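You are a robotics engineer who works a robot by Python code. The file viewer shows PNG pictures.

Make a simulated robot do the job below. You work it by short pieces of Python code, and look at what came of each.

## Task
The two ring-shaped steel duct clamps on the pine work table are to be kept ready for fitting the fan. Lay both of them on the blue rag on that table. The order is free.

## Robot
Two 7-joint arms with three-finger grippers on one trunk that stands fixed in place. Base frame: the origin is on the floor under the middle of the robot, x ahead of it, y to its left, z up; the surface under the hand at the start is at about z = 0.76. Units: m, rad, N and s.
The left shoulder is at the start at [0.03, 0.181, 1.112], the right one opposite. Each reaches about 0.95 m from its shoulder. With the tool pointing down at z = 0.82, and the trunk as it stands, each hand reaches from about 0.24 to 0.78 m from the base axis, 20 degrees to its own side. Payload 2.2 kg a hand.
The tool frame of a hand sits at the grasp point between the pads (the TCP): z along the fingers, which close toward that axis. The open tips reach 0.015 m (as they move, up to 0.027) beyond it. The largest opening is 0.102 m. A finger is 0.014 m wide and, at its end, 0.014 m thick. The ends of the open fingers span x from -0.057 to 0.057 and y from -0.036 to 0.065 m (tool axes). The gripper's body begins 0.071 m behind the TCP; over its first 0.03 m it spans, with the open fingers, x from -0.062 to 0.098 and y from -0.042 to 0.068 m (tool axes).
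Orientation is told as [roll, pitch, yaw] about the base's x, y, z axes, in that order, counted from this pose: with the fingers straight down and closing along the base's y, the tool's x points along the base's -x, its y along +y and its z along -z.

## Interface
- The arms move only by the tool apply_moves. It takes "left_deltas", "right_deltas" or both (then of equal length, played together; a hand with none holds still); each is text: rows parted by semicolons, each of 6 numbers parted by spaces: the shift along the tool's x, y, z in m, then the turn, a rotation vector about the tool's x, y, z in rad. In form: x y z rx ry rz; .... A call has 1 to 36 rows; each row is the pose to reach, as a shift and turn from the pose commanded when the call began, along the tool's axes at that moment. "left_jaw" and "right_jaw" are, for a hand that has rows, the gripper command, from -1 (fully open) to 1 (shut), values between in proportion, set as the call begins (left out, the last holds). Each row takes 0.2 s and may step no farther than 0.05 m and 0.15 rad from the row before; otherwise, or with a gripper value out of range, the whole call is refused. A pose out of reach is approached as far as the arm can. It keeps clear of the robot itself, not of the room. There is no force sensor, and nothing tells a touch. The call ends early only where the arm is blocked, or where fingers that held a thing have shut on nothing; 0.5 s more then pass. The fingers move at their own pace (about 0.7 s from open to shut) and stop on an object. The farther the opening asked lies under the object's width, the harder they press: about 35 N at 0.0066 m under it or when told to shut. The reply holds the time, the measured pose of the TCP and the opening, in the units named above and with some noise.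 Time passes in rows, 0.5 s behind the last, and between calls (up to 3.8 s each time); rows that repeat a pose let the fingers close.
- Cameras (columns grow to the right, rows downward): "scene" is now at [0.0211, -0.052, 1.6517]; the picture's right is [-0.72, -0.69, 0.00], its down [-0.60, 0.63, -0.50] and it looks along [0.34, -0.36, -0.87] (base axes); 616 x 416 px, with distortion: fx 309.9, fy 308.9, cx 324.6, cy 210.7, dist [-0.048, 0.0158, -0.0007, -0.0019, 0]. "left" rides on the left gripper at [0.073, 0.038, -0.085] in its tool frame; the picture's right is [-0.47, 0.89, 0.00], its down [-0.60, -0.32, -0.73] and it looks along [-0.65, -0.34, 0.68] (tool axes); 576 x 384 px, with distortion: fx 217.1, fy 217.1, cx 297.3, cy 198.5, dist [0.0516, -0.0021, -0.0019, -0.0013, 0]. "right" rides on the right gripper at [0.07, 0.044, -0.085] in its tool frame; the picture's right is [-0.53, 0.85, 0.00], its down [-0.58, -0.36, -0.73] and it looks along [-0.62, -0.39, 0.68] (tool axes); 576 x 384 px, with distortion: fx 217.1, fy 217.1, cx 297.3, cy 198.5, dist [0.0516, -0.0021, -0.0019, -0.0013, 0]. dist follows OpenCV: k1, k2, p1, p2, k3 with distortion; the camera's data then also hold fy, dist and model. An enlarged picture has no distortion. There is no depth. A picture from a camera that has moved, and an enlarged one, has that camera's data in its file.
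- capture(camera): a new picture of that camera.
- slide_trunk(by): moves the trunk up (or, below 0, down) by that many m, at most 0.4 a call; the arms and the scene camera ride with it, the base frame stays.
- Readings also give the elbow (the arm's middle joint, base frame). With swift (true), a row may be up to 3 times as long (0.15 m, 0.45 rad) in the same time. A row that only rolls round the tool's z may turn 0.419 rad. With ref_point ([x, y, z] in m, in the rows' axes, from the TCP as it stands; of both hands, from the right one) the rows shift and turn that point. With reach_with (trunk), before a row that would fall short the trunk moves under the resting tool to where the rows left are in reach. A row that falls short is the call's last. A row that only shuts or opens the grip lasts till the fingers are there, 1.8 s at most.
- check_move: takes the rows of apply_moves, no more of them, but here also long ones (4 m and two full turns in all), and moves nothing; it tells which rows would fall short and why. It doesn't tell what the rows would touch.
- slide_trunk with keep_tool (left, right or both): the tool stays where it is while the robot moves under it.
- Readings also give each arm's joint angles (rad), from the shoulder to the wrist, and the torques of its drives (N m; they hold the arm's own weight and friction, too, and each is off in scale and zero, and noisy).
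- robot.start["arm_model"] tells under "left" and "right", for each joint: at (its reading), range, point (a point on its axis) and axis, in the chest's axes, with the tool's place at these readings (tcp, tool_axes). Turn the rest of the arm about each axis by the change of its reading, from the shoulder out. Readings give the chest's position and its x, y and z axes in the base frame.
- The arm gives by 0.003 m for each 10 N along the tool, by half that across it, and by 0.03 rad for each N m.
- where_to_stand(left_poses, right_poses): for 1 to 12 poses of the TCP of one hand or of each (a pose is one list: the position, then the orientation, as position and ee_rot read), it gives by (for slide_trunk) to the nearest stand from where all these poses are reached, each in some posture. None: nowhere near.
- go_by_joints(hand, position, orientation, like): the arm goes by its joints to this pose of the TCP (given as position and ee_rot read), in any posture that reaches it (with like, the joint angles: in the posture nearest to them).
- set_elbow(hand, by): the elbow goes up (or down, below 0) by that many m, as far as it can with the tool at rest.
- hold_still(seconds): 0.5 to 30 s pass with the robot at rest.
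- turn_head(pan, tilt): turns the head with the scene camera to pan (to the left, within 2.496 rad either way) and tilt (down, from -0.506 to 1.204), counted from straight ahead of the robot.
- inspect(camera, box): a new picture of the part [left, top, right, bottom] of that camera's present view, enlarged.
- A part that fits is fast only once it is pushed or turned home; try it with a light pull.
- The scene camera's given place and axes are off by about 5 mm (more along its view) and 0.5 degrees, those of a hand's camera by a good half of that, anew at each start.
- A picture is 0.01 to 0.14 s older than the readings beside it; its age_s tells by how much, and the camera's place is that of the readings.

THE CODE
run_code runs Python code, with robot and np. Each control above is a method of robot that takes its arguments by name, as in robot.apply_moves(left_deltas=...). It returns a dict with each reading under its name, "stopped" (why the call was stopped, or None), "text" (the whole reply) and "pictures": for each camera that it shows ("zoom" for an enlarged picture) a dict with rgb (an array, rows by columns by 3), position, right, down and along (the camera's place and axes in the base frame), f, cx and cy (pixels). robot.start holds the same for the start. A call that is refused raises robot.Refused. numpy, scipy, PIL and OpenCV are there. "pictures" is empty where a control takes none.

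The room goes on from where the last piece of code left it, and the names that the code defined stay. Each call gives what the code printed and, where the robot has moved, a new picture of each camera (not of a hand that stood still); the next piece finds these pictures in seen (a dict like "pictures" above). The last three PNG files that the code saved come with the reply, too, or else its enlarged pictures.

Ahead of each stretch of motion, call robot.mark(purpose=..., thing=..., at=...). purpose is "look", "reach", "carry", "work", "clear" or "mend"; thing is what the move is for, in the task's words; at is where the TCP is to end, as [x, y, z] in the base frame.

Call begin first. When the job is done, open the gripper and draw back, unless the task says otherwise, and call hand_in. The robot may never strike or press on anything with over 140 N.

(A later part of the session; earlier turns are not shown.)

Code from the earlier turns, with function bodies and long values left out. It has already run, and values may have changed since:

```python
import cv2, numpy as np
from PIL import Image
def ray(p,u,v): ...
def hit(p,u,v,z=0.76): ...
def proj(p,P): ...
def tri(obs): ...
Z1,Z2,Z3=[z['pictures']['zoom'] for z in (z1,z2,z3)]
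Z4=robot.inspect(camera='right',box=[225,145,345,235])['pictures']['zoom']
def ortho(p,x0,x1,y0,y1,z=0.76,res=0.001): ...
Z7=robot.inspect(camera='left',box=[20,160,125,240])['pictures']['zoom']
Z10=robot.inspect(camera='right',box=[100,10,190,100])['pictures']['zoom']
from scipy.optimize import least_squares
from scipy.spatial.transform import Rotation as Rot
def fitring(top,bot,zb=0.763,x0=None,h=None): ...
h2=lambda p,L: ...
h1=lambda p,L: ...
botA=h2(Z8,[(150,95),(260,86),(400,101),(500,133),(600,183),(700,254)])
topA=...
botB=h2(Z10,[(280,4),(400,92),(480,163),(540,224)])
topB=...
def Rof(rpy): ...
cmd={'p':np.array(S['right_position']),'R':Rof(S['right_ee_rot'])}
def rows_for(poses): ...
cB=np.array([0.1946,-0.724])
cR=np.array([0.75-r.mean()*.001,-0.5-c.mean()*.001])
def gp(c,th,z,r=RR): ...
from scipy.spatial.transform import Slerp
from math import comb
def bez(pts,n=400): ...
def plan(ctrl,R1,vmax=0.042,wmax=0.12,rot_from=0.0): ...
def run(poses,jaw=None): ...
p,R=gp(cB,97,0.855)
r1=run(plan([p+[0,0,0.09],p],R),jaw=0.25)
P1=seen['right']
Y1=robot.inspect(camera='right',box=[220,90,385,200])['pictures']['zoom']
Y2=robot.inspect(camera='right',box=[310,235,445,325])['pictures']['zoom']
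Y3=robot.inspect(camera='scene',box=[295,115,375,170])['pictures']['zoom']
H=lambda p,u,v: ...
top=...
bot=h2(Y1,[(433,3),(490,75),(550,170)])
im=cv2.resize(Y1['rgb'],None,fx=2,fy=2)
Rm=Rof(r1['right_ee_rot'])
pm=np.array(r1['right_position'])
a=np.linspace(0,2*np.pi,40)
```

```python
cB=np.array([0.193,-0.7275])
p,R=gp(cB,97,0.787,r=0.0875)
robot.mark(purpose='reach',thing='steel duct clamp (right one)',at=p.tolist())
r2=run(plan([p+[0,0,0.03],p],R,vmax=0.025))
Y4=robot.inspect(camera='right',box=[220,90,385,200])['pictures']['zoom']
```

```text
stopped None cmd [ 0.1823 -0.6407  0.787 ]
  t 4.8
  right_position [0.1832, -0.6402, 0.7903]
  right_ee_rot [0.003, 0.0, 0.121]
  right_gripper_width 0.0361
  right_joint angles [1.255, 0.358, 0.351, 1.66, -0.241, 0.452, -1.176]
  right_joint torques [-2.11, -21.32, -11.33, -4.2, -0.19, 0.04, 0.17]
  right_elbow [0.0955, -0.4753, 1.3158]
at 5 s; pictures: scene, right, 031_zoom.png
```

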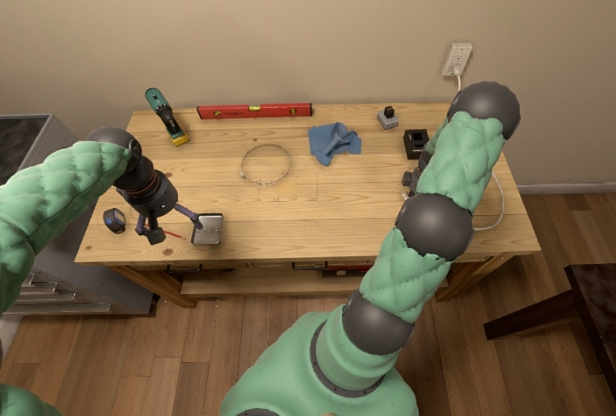

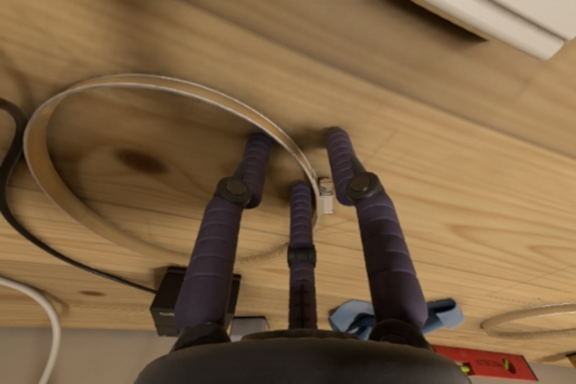

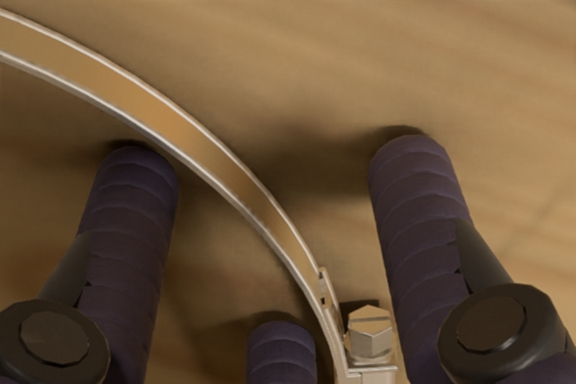

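```python
for o in [[H(Y1,615,376),(Y4,347,376)],[H(Y1,578,207),(Y4,325,267)],[H(Y1,578,252),(Y4,327,311)],[(P1,173,113),(seen['right'],142,161)]]:
    print(tri(o))
c=robot.capture(camera='right');print(c['text']);print(c['pictures']['right']['position'],Y4['position'],P1['position'])
```

```text
(array([ 0.2148, -0.6383,  0.7714]), [np.float64(0.0003501200594323556), np.float64(0.0003501200594323582)])
(array([ 0.1985, -0.6356,  0.7569]), [np.float64(0.0005602132140911679), np.float64(0.000560213214090979)])
(array([ 0.1967, -0.6352,  0.7718]), [np.float64(0.00045763109538467613), np.float64(0.00045763109538479637)])
(array([ 0.1462, -0.7364,  0.7553]), [np.float64(0.00021479698121718065), np.float64(0.00021479698121733423)])
taken
[ 0.1081 -0.6046  0.8751] [ 0.1081 -0.6046  0.8751] [ 0.1098 -0.6004  0.9425]
at 5 s; pictures: none, as the robot has not moved
```

```python
Rm=Rof(r2['right_ee_rot']);pm=Y4['position']-Rm@np.array([0.07,0.044,-0.085])
print(pm)
im=cv2.resize(Y4['rgb'],None,fx=2,fy=2,interpolation=cv2.INTER_CUBIC)
im=(255*(im/255.)**0.6).astype(np.uint8)
for ang in (90,210,330):
    c=(0.018+0.007)*np.array([np.cos(np.radians(ang)),np.sin(np.radians(ang))])+[-0.0008,0.0013]
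    for zz,col in ((0.027,(255,0,0)),(0.032,(0,255,0))):
        P=np.stack([c[0]+.007*np.cos(a),c[1]+.007*np.sin(a),np.full(40,zz)],1)@Rm.T+pm
        cv2.polylines(im,[(proj(Y4,P)*2).astype(np.int32)],True,col,1)
Image.fromarray(im).save('a.png')
```

```text
[ 0.1829 -0.6396  0.79  ]
at 5 s; pictures: a.png
```

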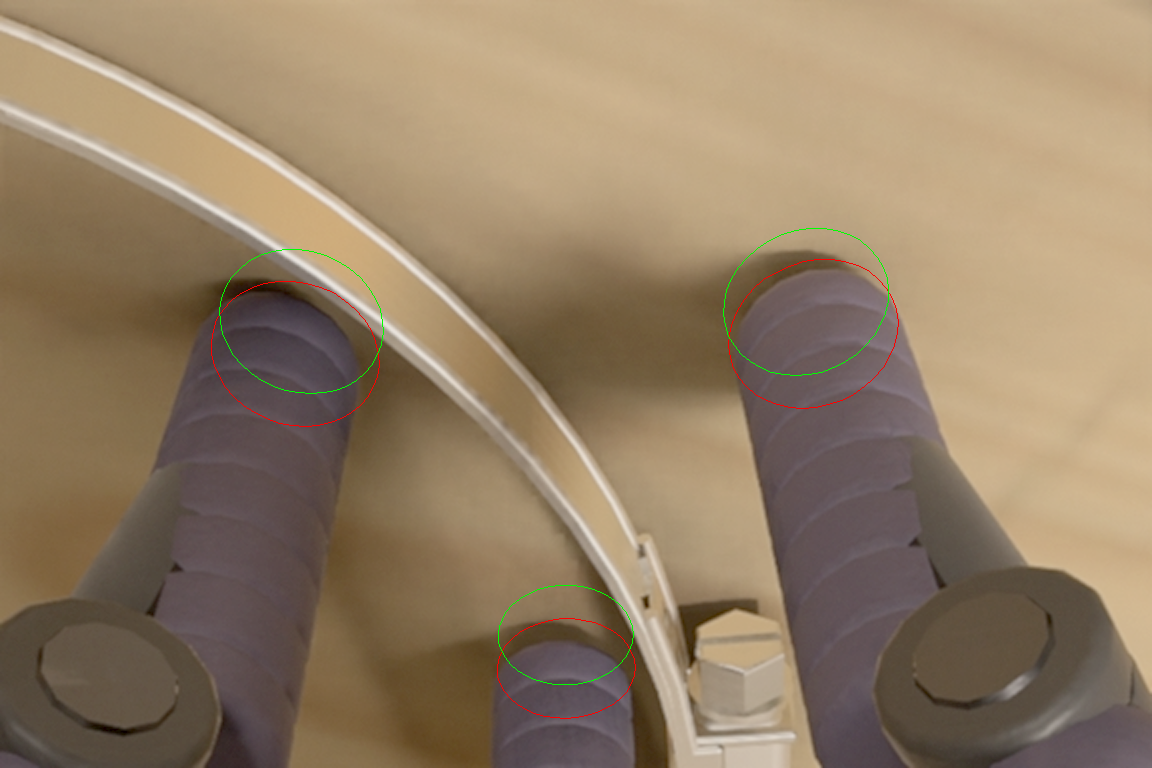

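```python
p=cmd['p']+[0,0,-0.0015]
robot.mark(purpose='reach',thing='steel duct clamp (right one)',at=p.tolist())
r3=run([(p,cmd['R'])]*2,jaw=1)
Y5=robot.inspect(camera='right',box=[220,90,385,200])['pictures']['zoom']
```

```text
stopped None cmd [ 0.1823 -0.6407  0.7855]
  t 5.6
  right_position [0.1828, -0.6405, 0.7874]
  right_ee_rot [0.002, -0.002, 0.121]
  right_gripper_width 0.0034
  right_joint angles [1.257, 0.36, 0.353, 1.66, -0.241, 0.445, -1.178]
  right_joint torques [-2.26, -20.62, -12.07, -4.8, -0.14, 0.2, 0.13]
  right_elbow [0.0964, -0.4739, 1.3158]
at 6 s; pictures: scene, right, 035_zoom.png
```

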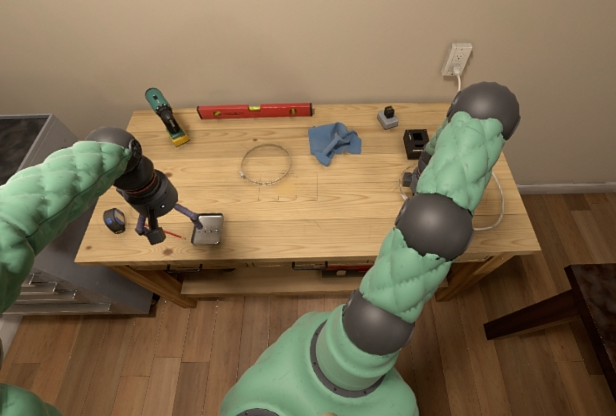

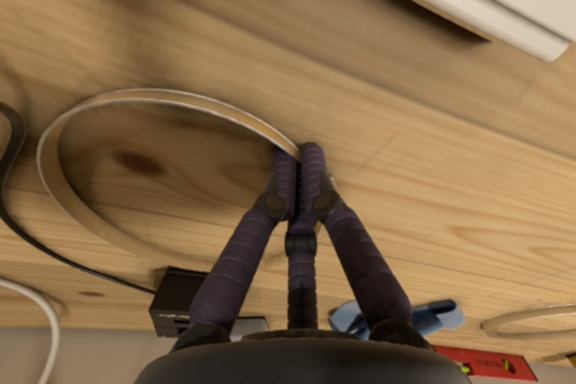

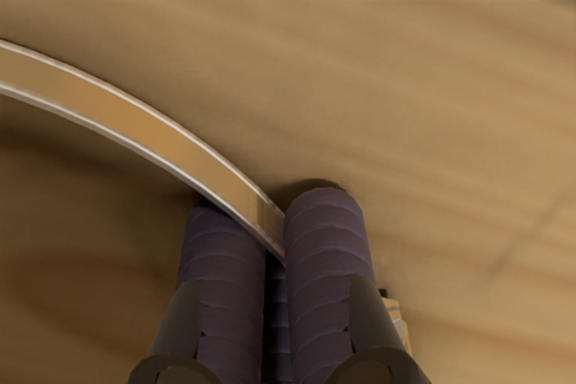

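```python
G0=seen['right']
pp,RP=gp(cR,140,0.81)
robot.mark(purpose='carry',thing='steel duct clamp (right one)',at=pp.tolist())
r4=run(plan([cmd['p']+[0,0.005,0.06],[0.205,-0.62,0.88]],Rof([0,0,np.radians(10)]),vmax=0.028))
```

```text
stopped None cmd [ 0.205 -0.62   0.88 ]
  t 7.3
  right_position [0.2045, -0.6175, 0.8813]
  right_ee_rot [0.004, -0.006, 0.176]
  right_gripper_width 0.0034
  right_joint angles [1.173, 0.161, 0.305, 1.77, -0.229, 0.593, -1.18]
  right_joint torques [-1.46, -18.71, -12.0, -5.94, -0.08, 0.15, 0.08]
  right_elbow [0.0848, -0.4243, 1.3827]
at 7 s; pictures: scene, right
```

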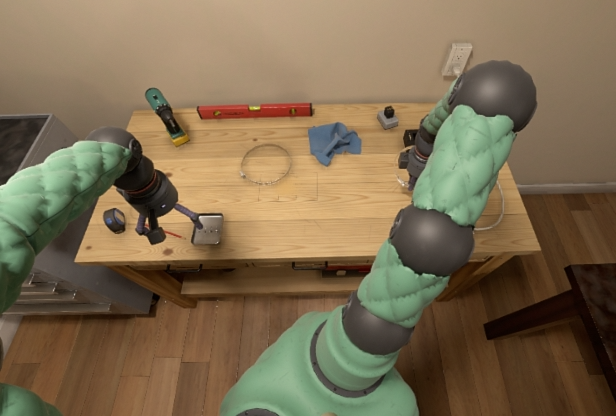

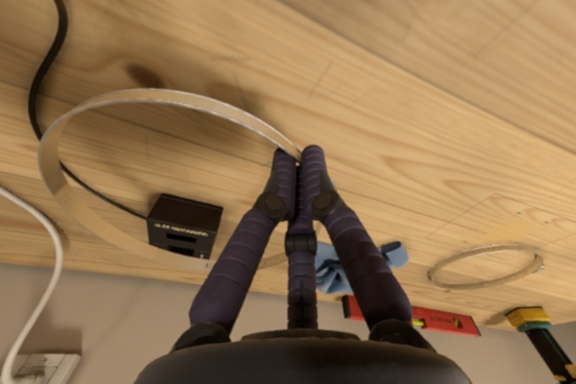

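```python
G1=seen['right']
top=h1(G0,[(38,155),(45,131),(70,113),(120,101),(170,103),(220,117),(260,134),(45,185),(70,215)])
bot=h1(G0,[(100,95),(150,88),(200,95),(250,114),(280,133)])
q,e=fitring(top,bot,zb=0.76,x0=[.19,-.73,.09,.012],h=0.012);print(q,e)
Rm=Rof(r3['right_ee_rot']);offB=Rm.T@(np.array([q[0],q[1],0.76])-np.array(r3['right_position']));print(offB)
oo=[]
for p_ in (Y3,Z4):
    im=ortho(p_,0.4,0.75,-0.82,-0.48,z=0.768,res=0.0007)
    m=cv2.morphologyEx((im[...,2].astype(int)>im[...,0].astype(int)-8).astype(np.uint8)*(im.sum(2)>10),cv2.MORPH_OPEN,np.ones((5,5),np.uint8))>0
    r,c=np.nonzero(m);print(0.75-r.mean()*.0007,-0.48-c.mean()*.0007)
    cv2.circle(im,(int((-0.48-cR[1])/.0007),int((0.75-cR[0])/.0007)),int(0.089/.0007),(255,255,255),1)
    oo.append(im)
Image.fromarray(np.hstack(oo)).save('a.png')
```

```text
[ 0.1974 -0.723   0.0895  0.012 ] 0.0009392895256437189
[-0.0045 -0.0837  0.0272]
0.5599895638941842 -0.6631824102872813
0.5695145295397708 -0.6515081620059112
at 7 s; pictures: a.png
```

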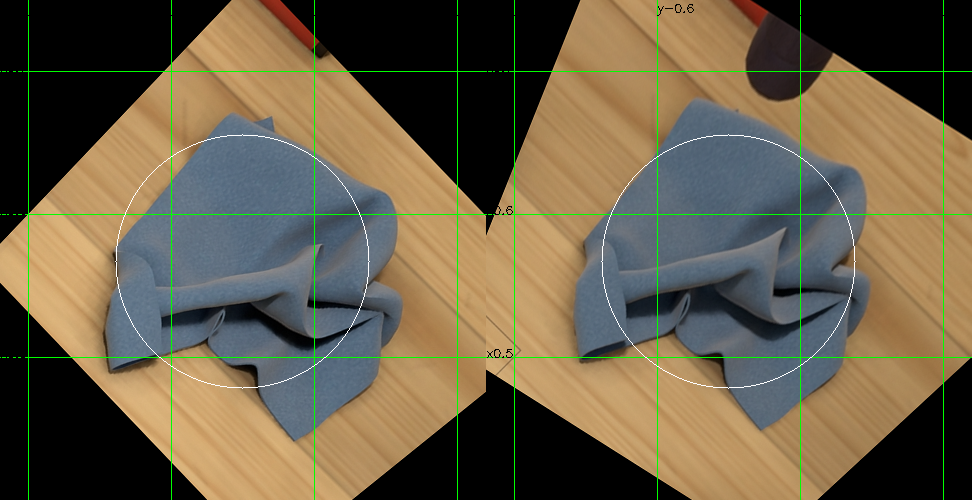

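```python
cR=np.array([0.567,-0.649])
RP=Rof([0,0,np.radians(63)])
pp=np.array([*cR,0])-RP@offB;pp[2]=0.84
print(pp)
path=plan([[0.30,-0.58,0.90],[pp[0]-0.01,pp[1],0.91],pp],RP,vmax=0.038)
ck=robot.check_move(right_deltas=rows_for(path));print(ck['text'])
robot.mark(purpose='carry',thing='steel duct clamp (right one)',at=[float(pp[0]),float(pp[1]),0.805])
r5=run(path)
```

```text
[ 0.4904 -0.615   0.84  ]
every row is in reach
stopped None cmd [ 0.4904 -0.615   0.84  ]
  t 10.2
  right_position [0.4898, -0.6128, 0.8418]
  right_ee_rot [-0.004, -0.001, 1.1]
  right_gripper_width 0.0034
  right_joint angles [0.738, 0.714, 0.159, 1.161, -0.332, 0.888, -1.66]
  right_joint torques [-5.8, -25.44, -13.88, -6.68, -0.16, 0.0, 0.06]
  right_elbow [0.2454, -0.4436, 1.2641]
at 10 s; pictures: scene, right
```

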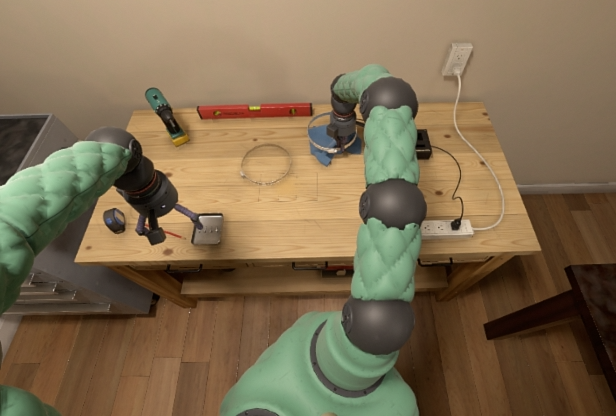

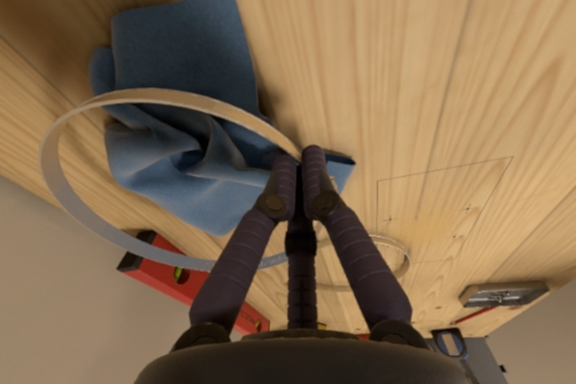

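```python
G2=seen['right']
W1=robot.inspect(camera='right',box=[20,0,380,270])['pictures']['zoom']
Image.fromarray(cv2.resize((255*(W1['rgb']/255.)**0.7).astype(np.uint8),None,fx=2,fy=2,interpolation=cv2.INTER_CUBIC)).save('a.png')
oo=[]
for p_ in (W1,Z4):
    row=[]
    for z in (0.765,0.775,0.785):
        im=ortho(p_,0.43,0.71,-0.79,-0.51,z=z,res=0.0007)
        im=(255*(im/255.)**0.7).astype(np.uint8)
        cv2.circle(im,(int((-0.51-cR[1])/.0007),int((0.71-cR[0])/.0007)),int(0.089/.0007),(255,255,255),1)
        row.append(im)
    oo.append(np.hstack(row))
Image.fromarray(np.vstack(oo)).save('b.png')
```

```text
at 10 s; pictures: a.png, b.png
```

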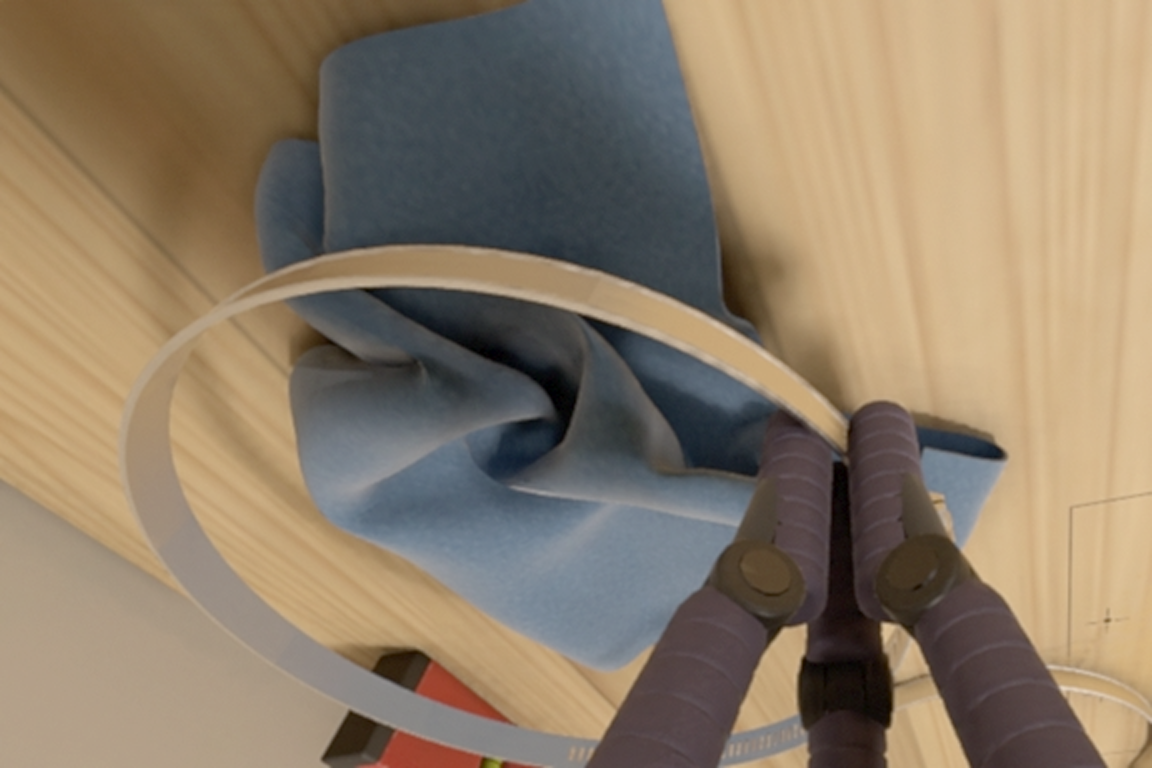

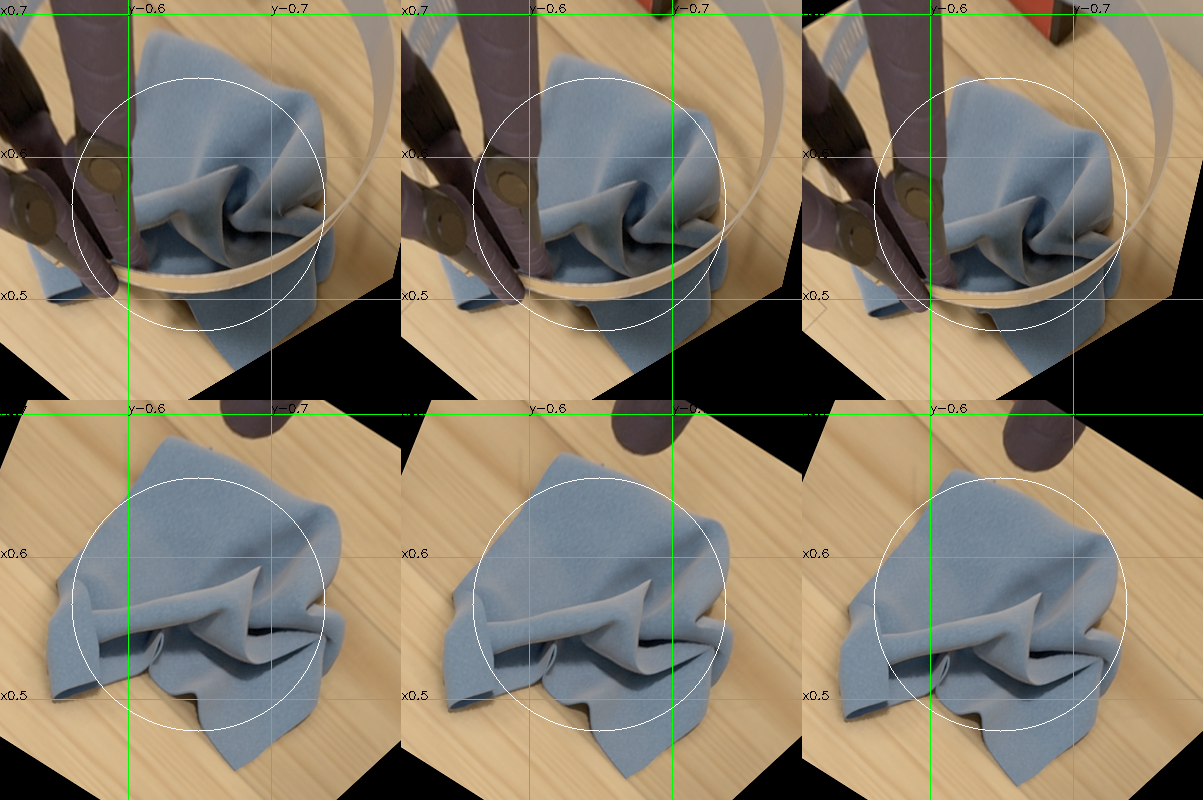

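```python
p=cmd['p']+[-0.002,0.001,0];p[2]=0.809
robot.mark(purpose='carry',thing='steel duct clamp (right one)',at=p.tolist())
r6=run(plan([p],cmd['R'],vmax=0.011))
def big(cam,box,name,g=0.7):
    w=robot.inspect(camera=cam,box=box)['pictures']['zoom']
    Image.fromarray(cv2.resize((255*(w['rgb']/255.)**g).astype(np.uint8),None,fx=2,fy=2,interpolation=cv2.INTER_CUBIC)).save(name)
    return w
W2=big('right',[20,0,380,270],'a.png')
W2l=big('left',[20,160,125,240],'b.png',1)
```

```text
stopped None cmd [ 0.4884 -0.614   0.809 ]
  t 11.6
  right_position [0.4894, -0.6144, 0.8092]
  right_ee_rot [-0.004, -0.001, 1.1]
  right_gripper_width 0.0034
  right_joint angles [0.754, 0.761, 0.173, 1.138, -0.339, 0.845, -1.66]
  right_joint torques [-5.74, -26.35, -14.05, -6.8, -0.13, -0.07, 0.08]
  right_elbow [0.2521, -0.4518, 1.2456]
at 12 s; pictures: scene, right, a.png, b.png
```

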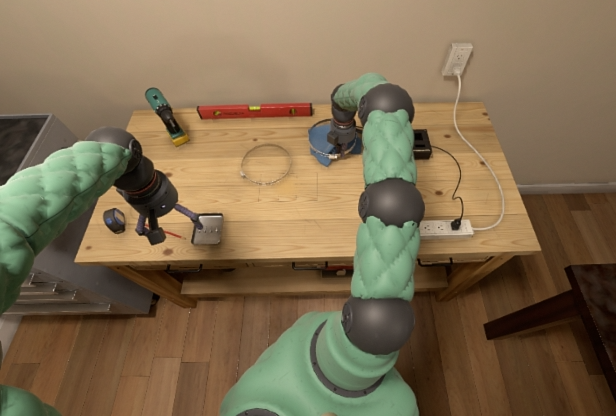

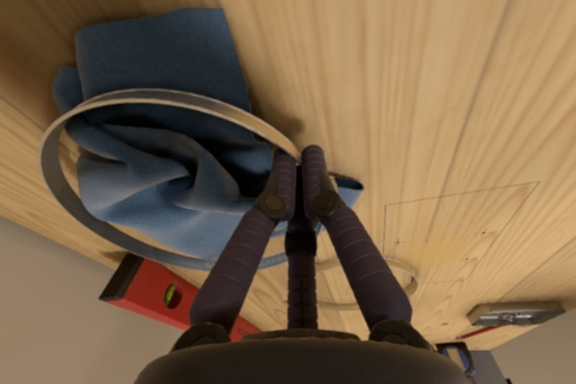

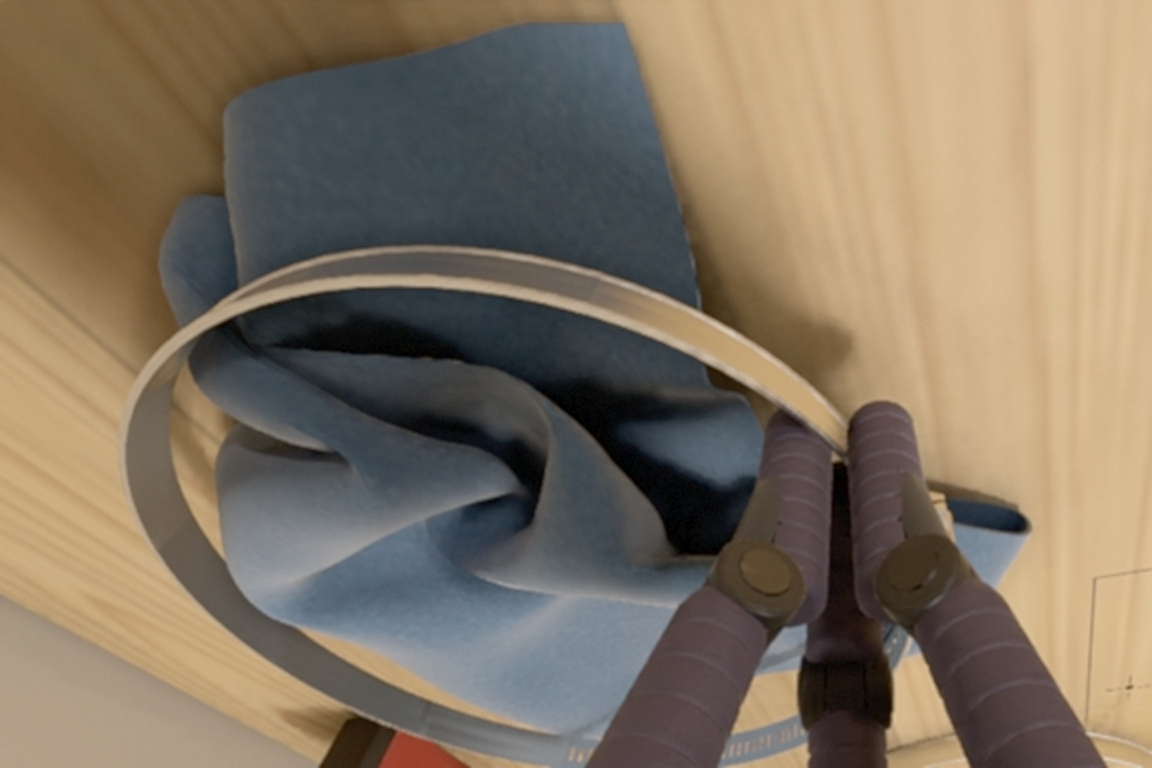

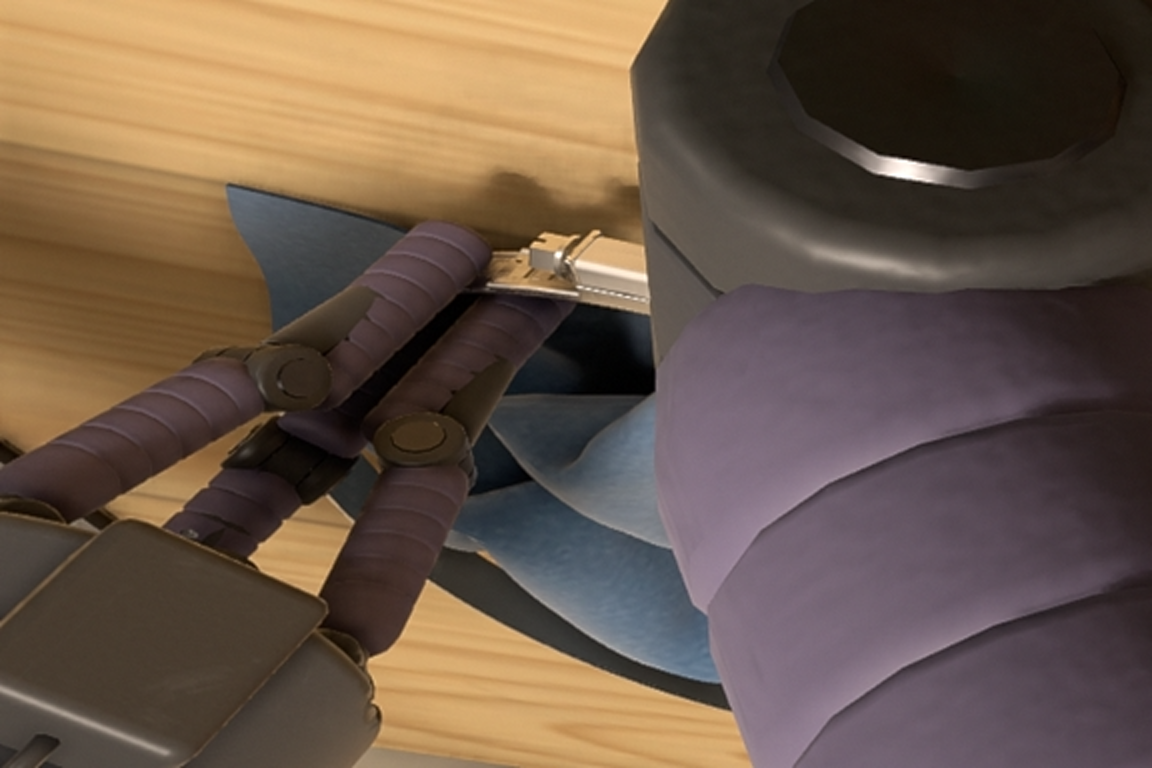

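```python
p=cmd['p']+[-0.001,0.004,-0.007]
robot.mark(purpose='carry',thing='steel duct clamp (right one)',at=p.tolist())
r7=run(plan([cmd['p']+[-0.001,0.004,-0.002],p],cmd['R'],vmax=0.006))
W3=big('right',[20,0,380,270],'a.png')
W3s=big('scene',[295,110,375,175],'b.png',1)
```

```text
stopped None cmd [ 0.4874 -0.61    0.802 ]
  t 12.5
  right_position [0.4875, -0.6091, 0.8035]
  right_ee_rot [-0.004, -0.001, 1.1]
  right_gripper_width 0.0034
  right_joint angles [0.752, 0.763, 0.182, 1.147, -0.344, 0.829, -1.649]
  right_joint torques [-5.62, -26.12, -13.76, -6.5, -0.18, -0.05, 0.09]
  right_elbow [0.2498, -0.45, 1.2416]
at 12 s; pictures: scene, right, a.png, b.png
```

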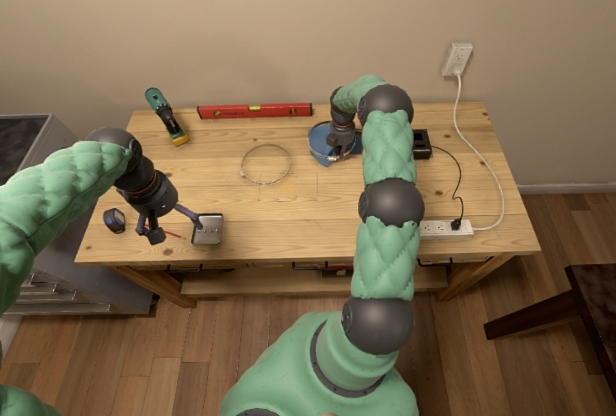

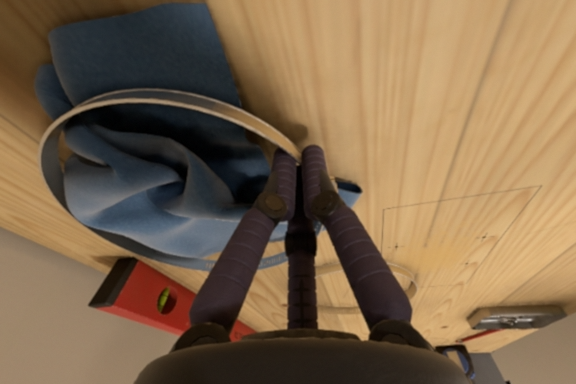

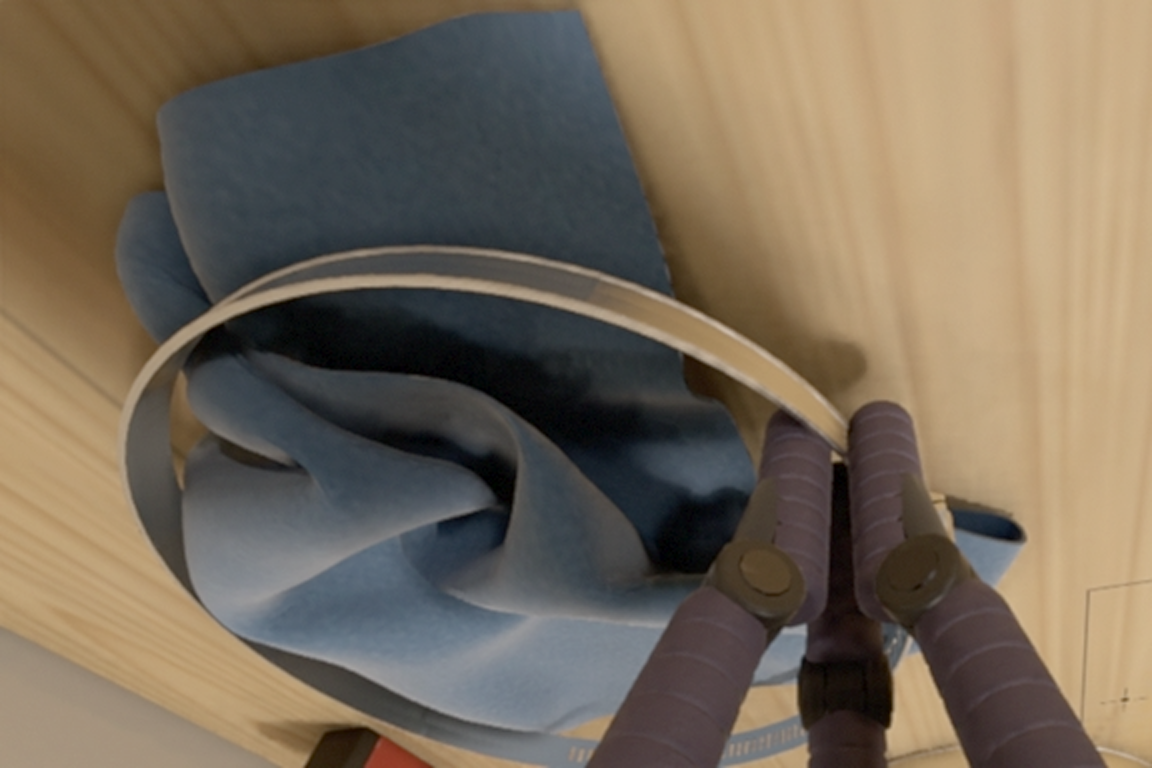

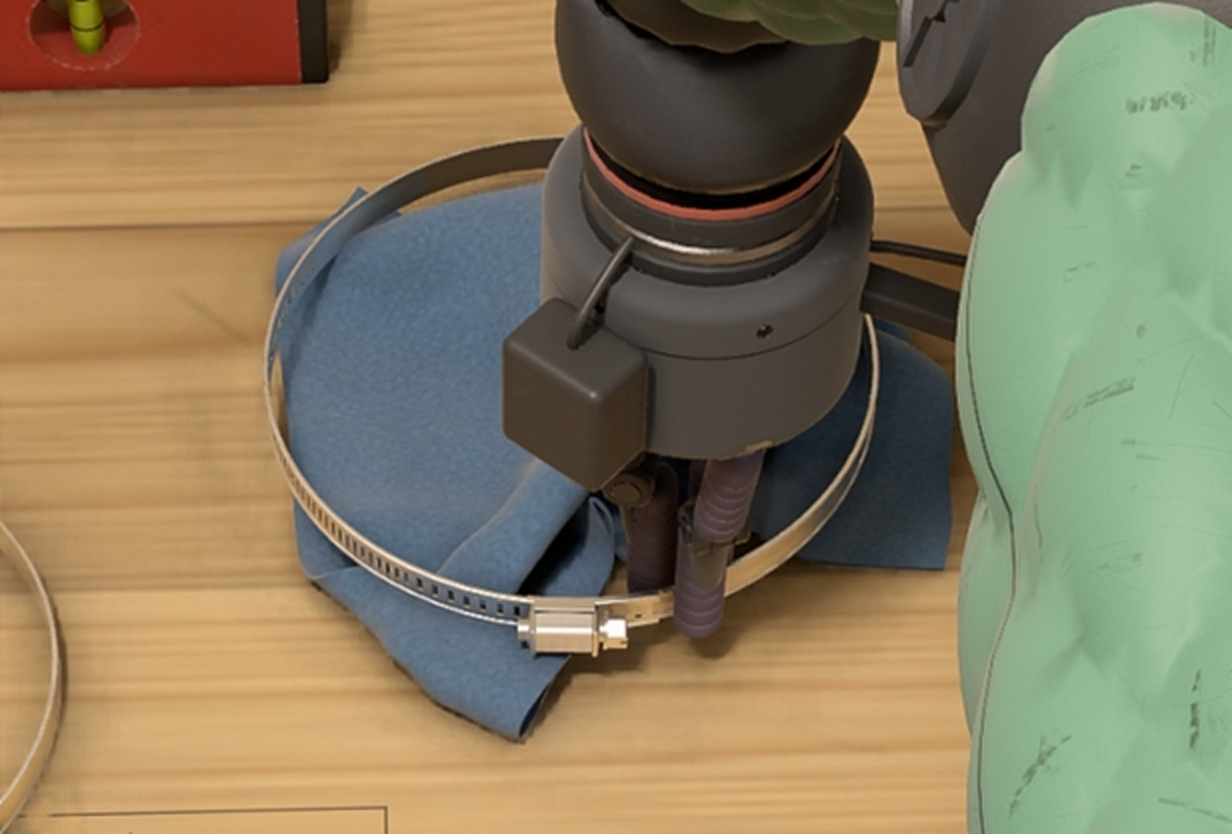

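```python
p=cmd['p']+[0,0,-0.0055]
robot.mark(purpose='carry',thing='steel duct clamp (right one)',at=p.tolist())
r8=run(plan([p],cmd['R'],vmax=0.006))
up=p+[0,0.005,0.07]
robot.mark(purpose='clear',thing='steel duct clamp (right one)',at=up.tolist())
r9=run([(p,cmd['R'])],jaw=0.35)
r10=run(plan([p+[0,0,0.04],up],cmd['R'],vmax=0.028))
W4s=big('scene',[295,110,375,175],'b.png',1)
```

```text
stopped None cmd [ 0.4874 -0.61    0.7965]
  t 13.2
  right_position [0.4862, -0.6096, 0.7991]
  right_ee_rot [-0.004, -0.001, 1.1]
  right_gripper_width 0.0034
  right_joint angles [0.756, 0.771, 0.185, 1.143, -0.346, 0.82, -1.651]
  right_joint torques [-5.49, -26.12, -13.95, -6.06, -0.22, -0.01, 0.18]
  right_elbow [0.2532, -0.4487, 1.2366]
stopped None cmd [ 0.4874 -0.61    0.7965]
  t 14.0
  right_position [0.4863, -0.6097, 0.7986]
  right_ee_rot [-0.002, -0.001, 1.1]
  right_gripper_width 0.0309
  right_joint angles [0.756, 0.773, 0.183, 1.14, -0.344, 0.824, -1.651]
  right_joint torques [-6.15, -26.29, -13.9, -6.24, -0.13, 0.0, 0.13]
  right_elbow [0.252, -0.4531, 1.2402]
stopped None cmd [ 0.4874 -0.605   0.8665]
  t 15.3
  right_position [0.4878, -0.6064, 0.8679]
  right_ee_rot [-0.004, -0.001, 1.1]
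  right_gripper_width 0.0309
  right_joint angles [0.723, 0.654, 0.164, 1.199, -0.33, 0.908, -1.649]
  right_joint torques [-5.99, -25.95, -14.42, -6.63, -0.06, 0.1, 0.12]
  right_elbow [0.2381, -0.4387, 1.2848]
at 15 s; pictures: scene, right, b.png
```

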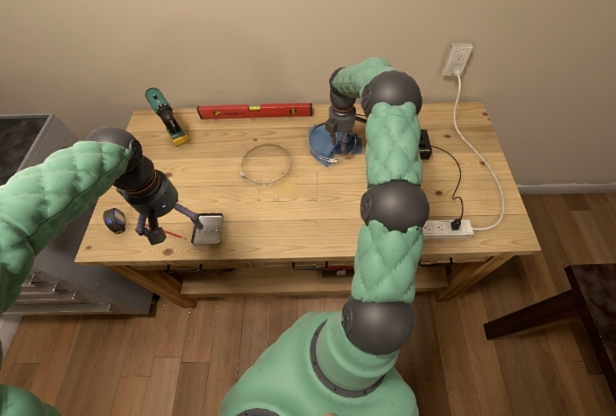

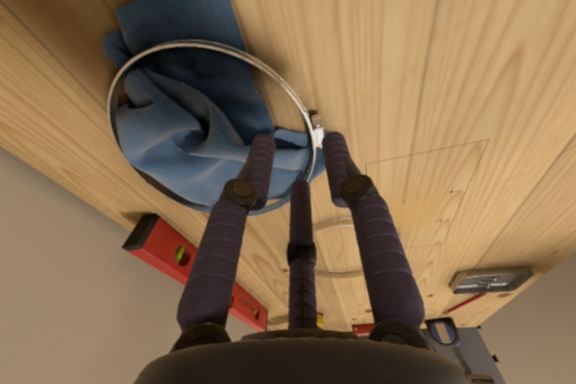

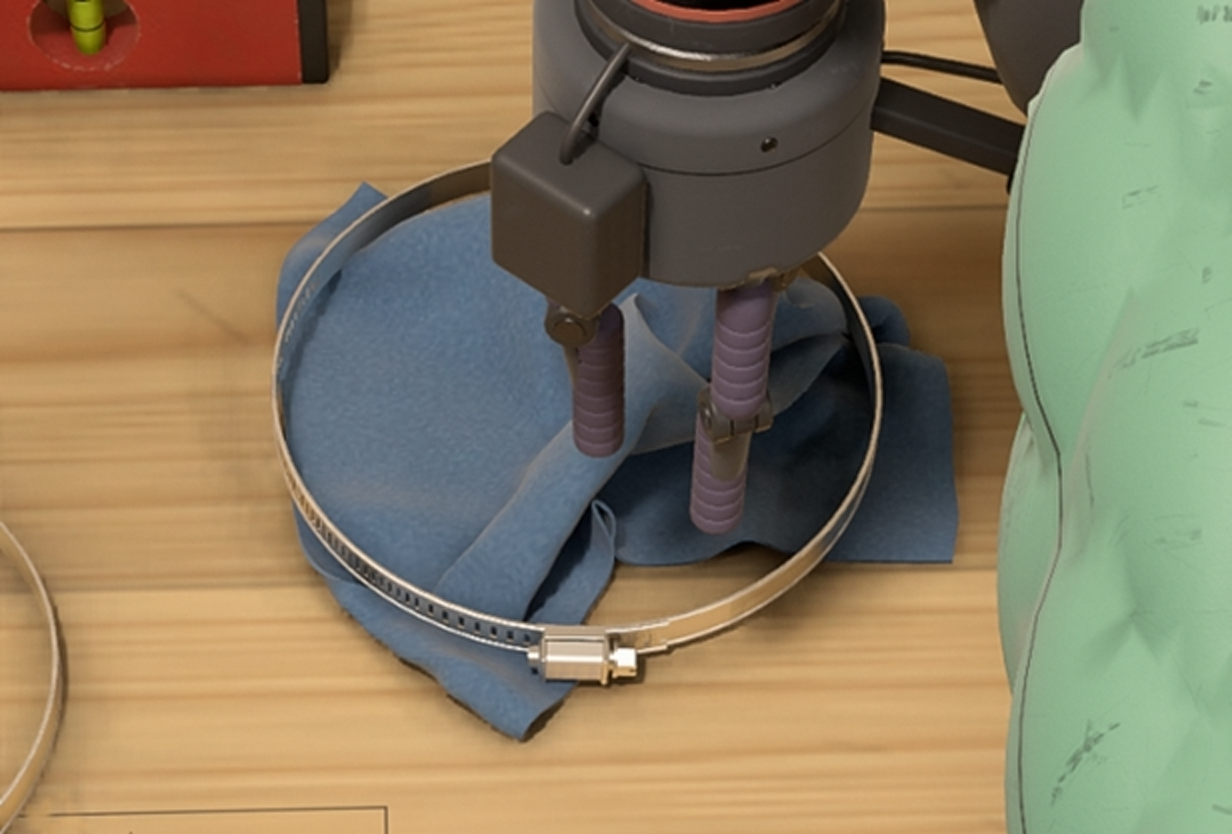

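```python
GB=seen['right']
qA,_=fitring(topA,botA,zb=0.76,x0=[.67,-.41,.09,.012],h=0.012);cA=qA[:2];print(qA)
p,R=gp(cA,112,0.85,r=0.0865)
robot.mark(purpose='reach',thing='steel duct clamp (left one)',at=[float(p[0]),float(p[1]),0.787])
r11=run(plan([cmd['p']+[0.02,0.05,0.03],p+[0,0,0.05],p],R),jaw=0.25)
V1=big('right',[70,10,385,230],'a.png',0.9)
Vs=big('scene',[295,110,375,175],'b.png',1)
```

```text
[ 0.6674 -0.4112  0.0896  0.012 ]
stopped None cmd [ 0.635 -0.331  0.85 ]
  t 18.2
  right_position [0.6344, -0.3293, 0.8507]
  right_ee_rot [0.001, -0.005, 0.385]
  right_gripper_width 0.036
  right_joint angles [0.243, 0.782, 0.274, 1.129, -0.431, 0.911, -0.37]
  right_joint torques [-7.6, -24.63, -13.66, -6.51, -0.07, -0.06, 0.1]
  right_elbow [0.3327, -0.3198, 1.2654]
at 18 s; pictures: scene, right, a.png, b.png
```

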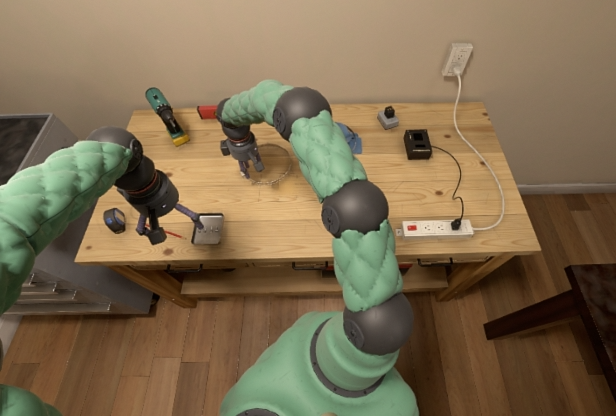

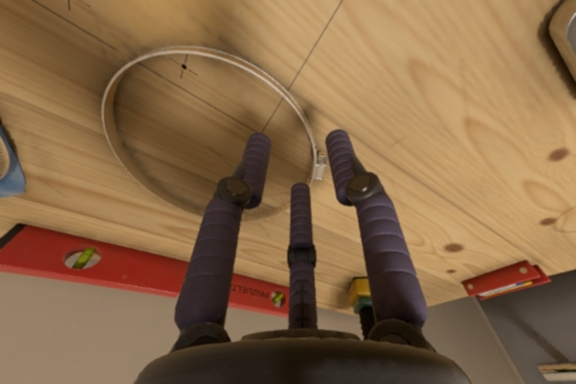

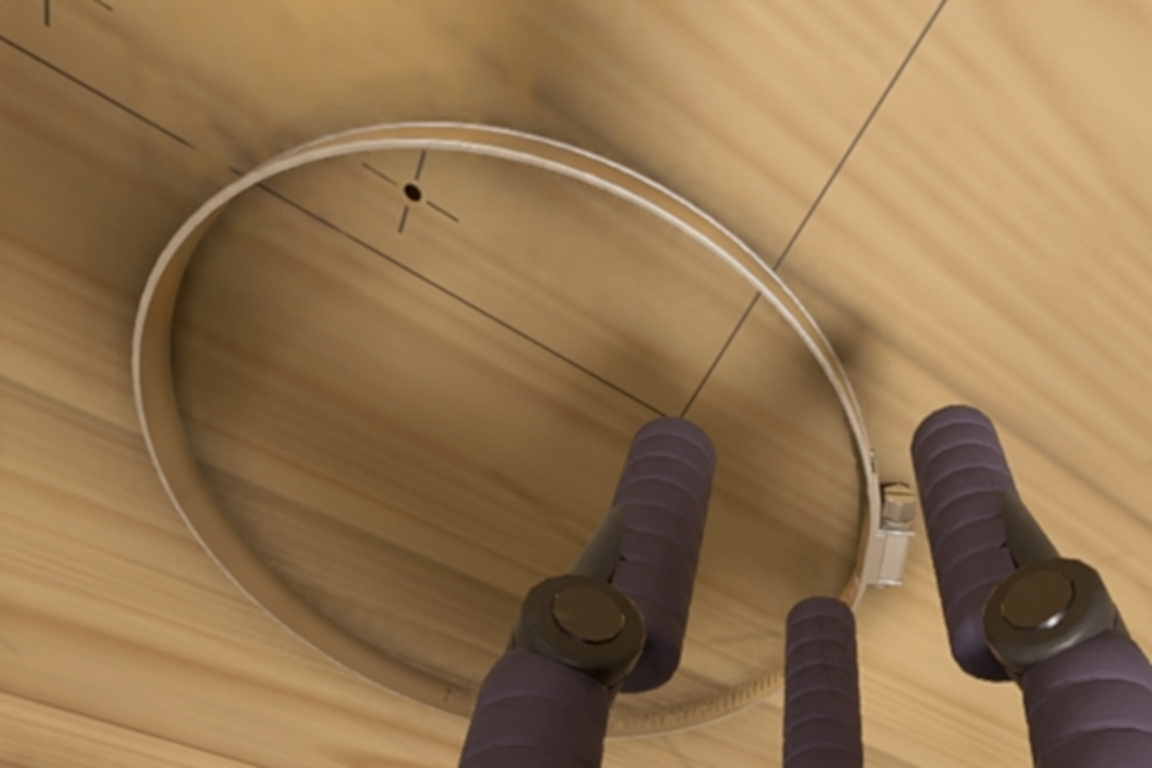

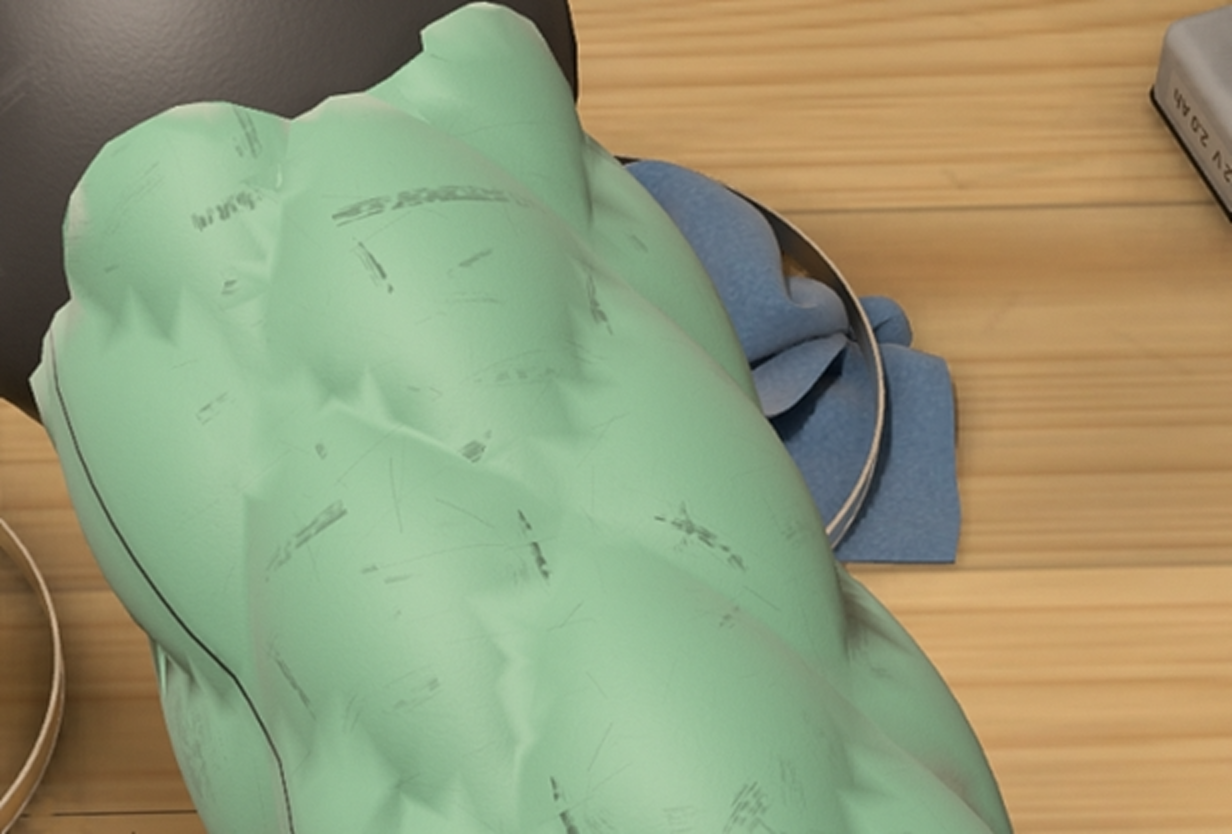

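```python
top=h2(V1,[(135,360),(160,265),(230,192),(320,155),(430,144),(560,170),(680,223),(780,308),(850,420),(160,475),(230,580),(340,667),(440,708),(690,725),(760,700)])
bot=h2(V1,[(430,124),(560,146),(680,201),(780,284)])
q,e=fitring(top,bot,zb=0.76,x0=[.67,-.41,.09,.012],h=0.012);print(q,e)
assert np.linalg.norm(q[:2]-cA)<0.008
R=cmd['R'];p=np.array([q[0],q[1],0])-R@np.array([-0.002,-0.085,0]);p[2]=0.786
robot.mark(purpose='reach',thing='steel duct clamp (left one)',at=p.tolist())
r12=run(plan([p+[0,0,0.03],p],R,vmax=0.022))
Image.fromarray(r12['pictures']['right']['rgb']).save('b.png') if 'right' in r12['pictures'] else None
if r12['stopped'] is None and r12['right_position'][2]<0.7905:
    r13=run([(p,R)],jaw=1)
V2=big('right',[20,0,380,270],'a.png',0.9)
```

```text
[ 0.67   -0.4097  0.0892  0.012 ] 0.0013280792146335985
stopped None cmd [ 0.6363 -0.3316  0.786 ]
  t 19.6
  right_position [0.6357, -0.3311, 0.7892]
  right_ee_rot [0.003, -0.005, 0.385]
  right_gripper_width 0.036
  right_joint angles [0.278, 0.888, 0.293, 1.07, -0.452, 0.838, -0.368]
  right_joint torques [-7.81, -24.94, -13.43, -5.95, -0.22, 0.06, 0.17]
  right_elbow [0.3522, -0.3213, 1.2237]
stopped None cmd [ 0.6363 -0.3316  0.786 ]
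  t 20.5
  right_position [0.6354, -0.3324, 0.7879]
  right_ee_rot [0.005, -0.004, 0.387]
  right_gripper_width 0.0032
  right_joint angles [0.279, 0.892, 0.291, 1.066, -0.45, 0.84, -0.37]
  right_joint torques [-8.04, -25.72, -13.82, -5.99, 0.0, 0.02, 0.07]
  right_elbow [0.3509, -0.3232, 1.2245]
at 21 s; pictures: scene, right, a.png
```

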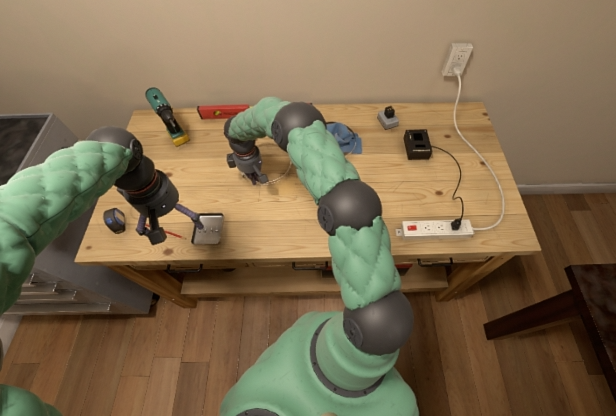

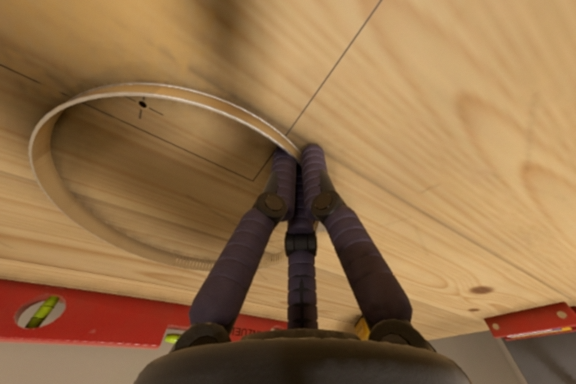

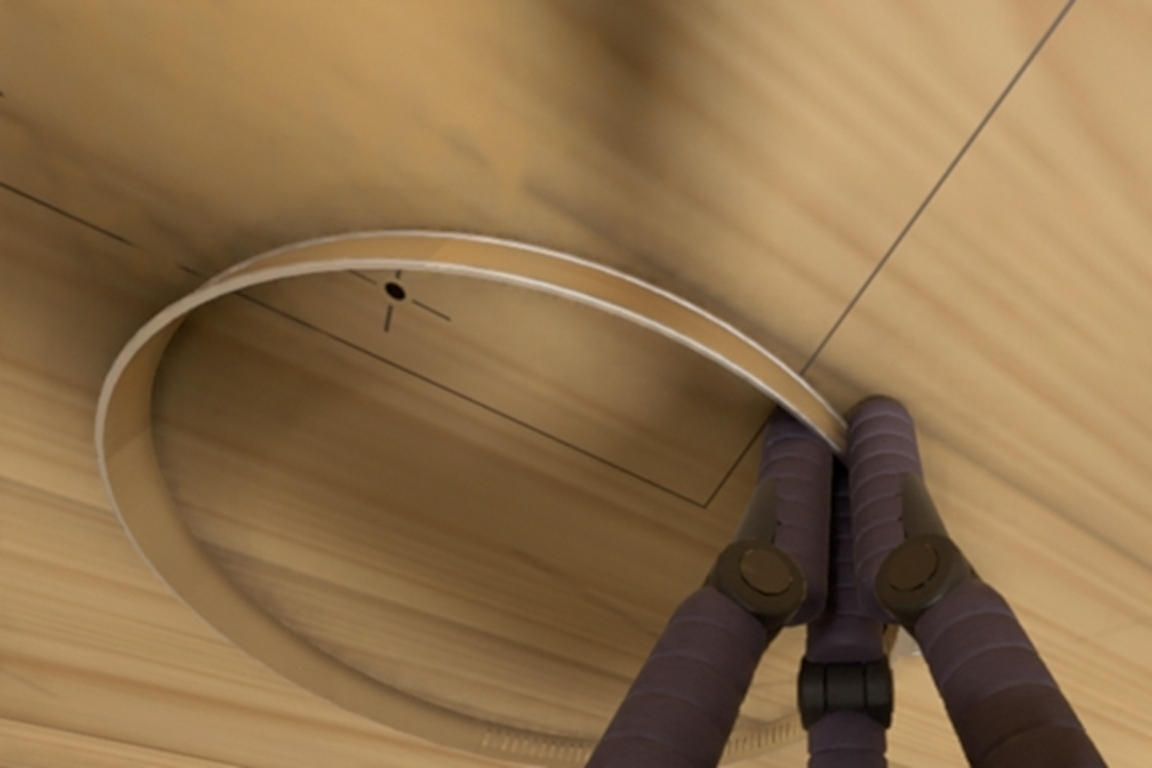

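```python
top=h2(V2,[(99,430),(125,358),(190,302),(280,273),(400,265),(520,281),(640,319),(750,377),(125,525),(200,620),(300,690)])
bot=h2(V2,[(400,232),(520,248),(640,285),(750,343)])
q,e=fitring(top,bot,zb=0.76,x0=[.67,-.41,.09,.012],h=0.012);print(q,e)
Rm=Rof(r13['right_ee_rot']);offA=Rm.T@(np.array([q[0],q[1],0.76])-np.array(r13['right_position']));print(offA)
# first ring: 3D circle with known radius
def fit3(obs,x0,r=0.0894):
    def res(q):
        n=np.array([q[3],q[4],1.]);c=q[:3];o=[]
        for p,u,v in obs:
            d=ray(p,u,v);X=p['position']+d*((c-p['position'])@n)/(d@n);o.append(np.linalg.norm(X-c)-r)
        return np.r_[o,0.01*q[3],0.01*q[4]]
    s=least_squares(res,x0);return s.x,np.abs(s.fun).max()
obsB=h1(GB,[(108,105),(119,73),(145,53),(185,44),(230,53),(270,74),(298,105),(313,160),(115,140),(140,173),(175,200),(205,212),(262,213)])
qB,e=fit3(obsB,[.565,-.645,.778,0,0]);print(qB,e)
oo=[]
for p_ in (GB,W4s,Vs):
    im=ortho(p_,0.42,0.72,-0.79,-0.51,z=0.77,res=0.0007)
    im=(255*(im/255.)**0.7).astype(np.uint8)
    oo.append(im)
Image.fromarray(np.hstack(oo)).save('a.png')
```

```text
[ 0.6711 -0.4097  0.0905  0.012 ] 0.0008285724261076488
[-0.0038 -0.0852  0.0275]
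[ 0.5672 -0.6442  0.7779 -0.0417  0.0089] 0.0012212063982405402
at 21 s; pictures: a.png
```

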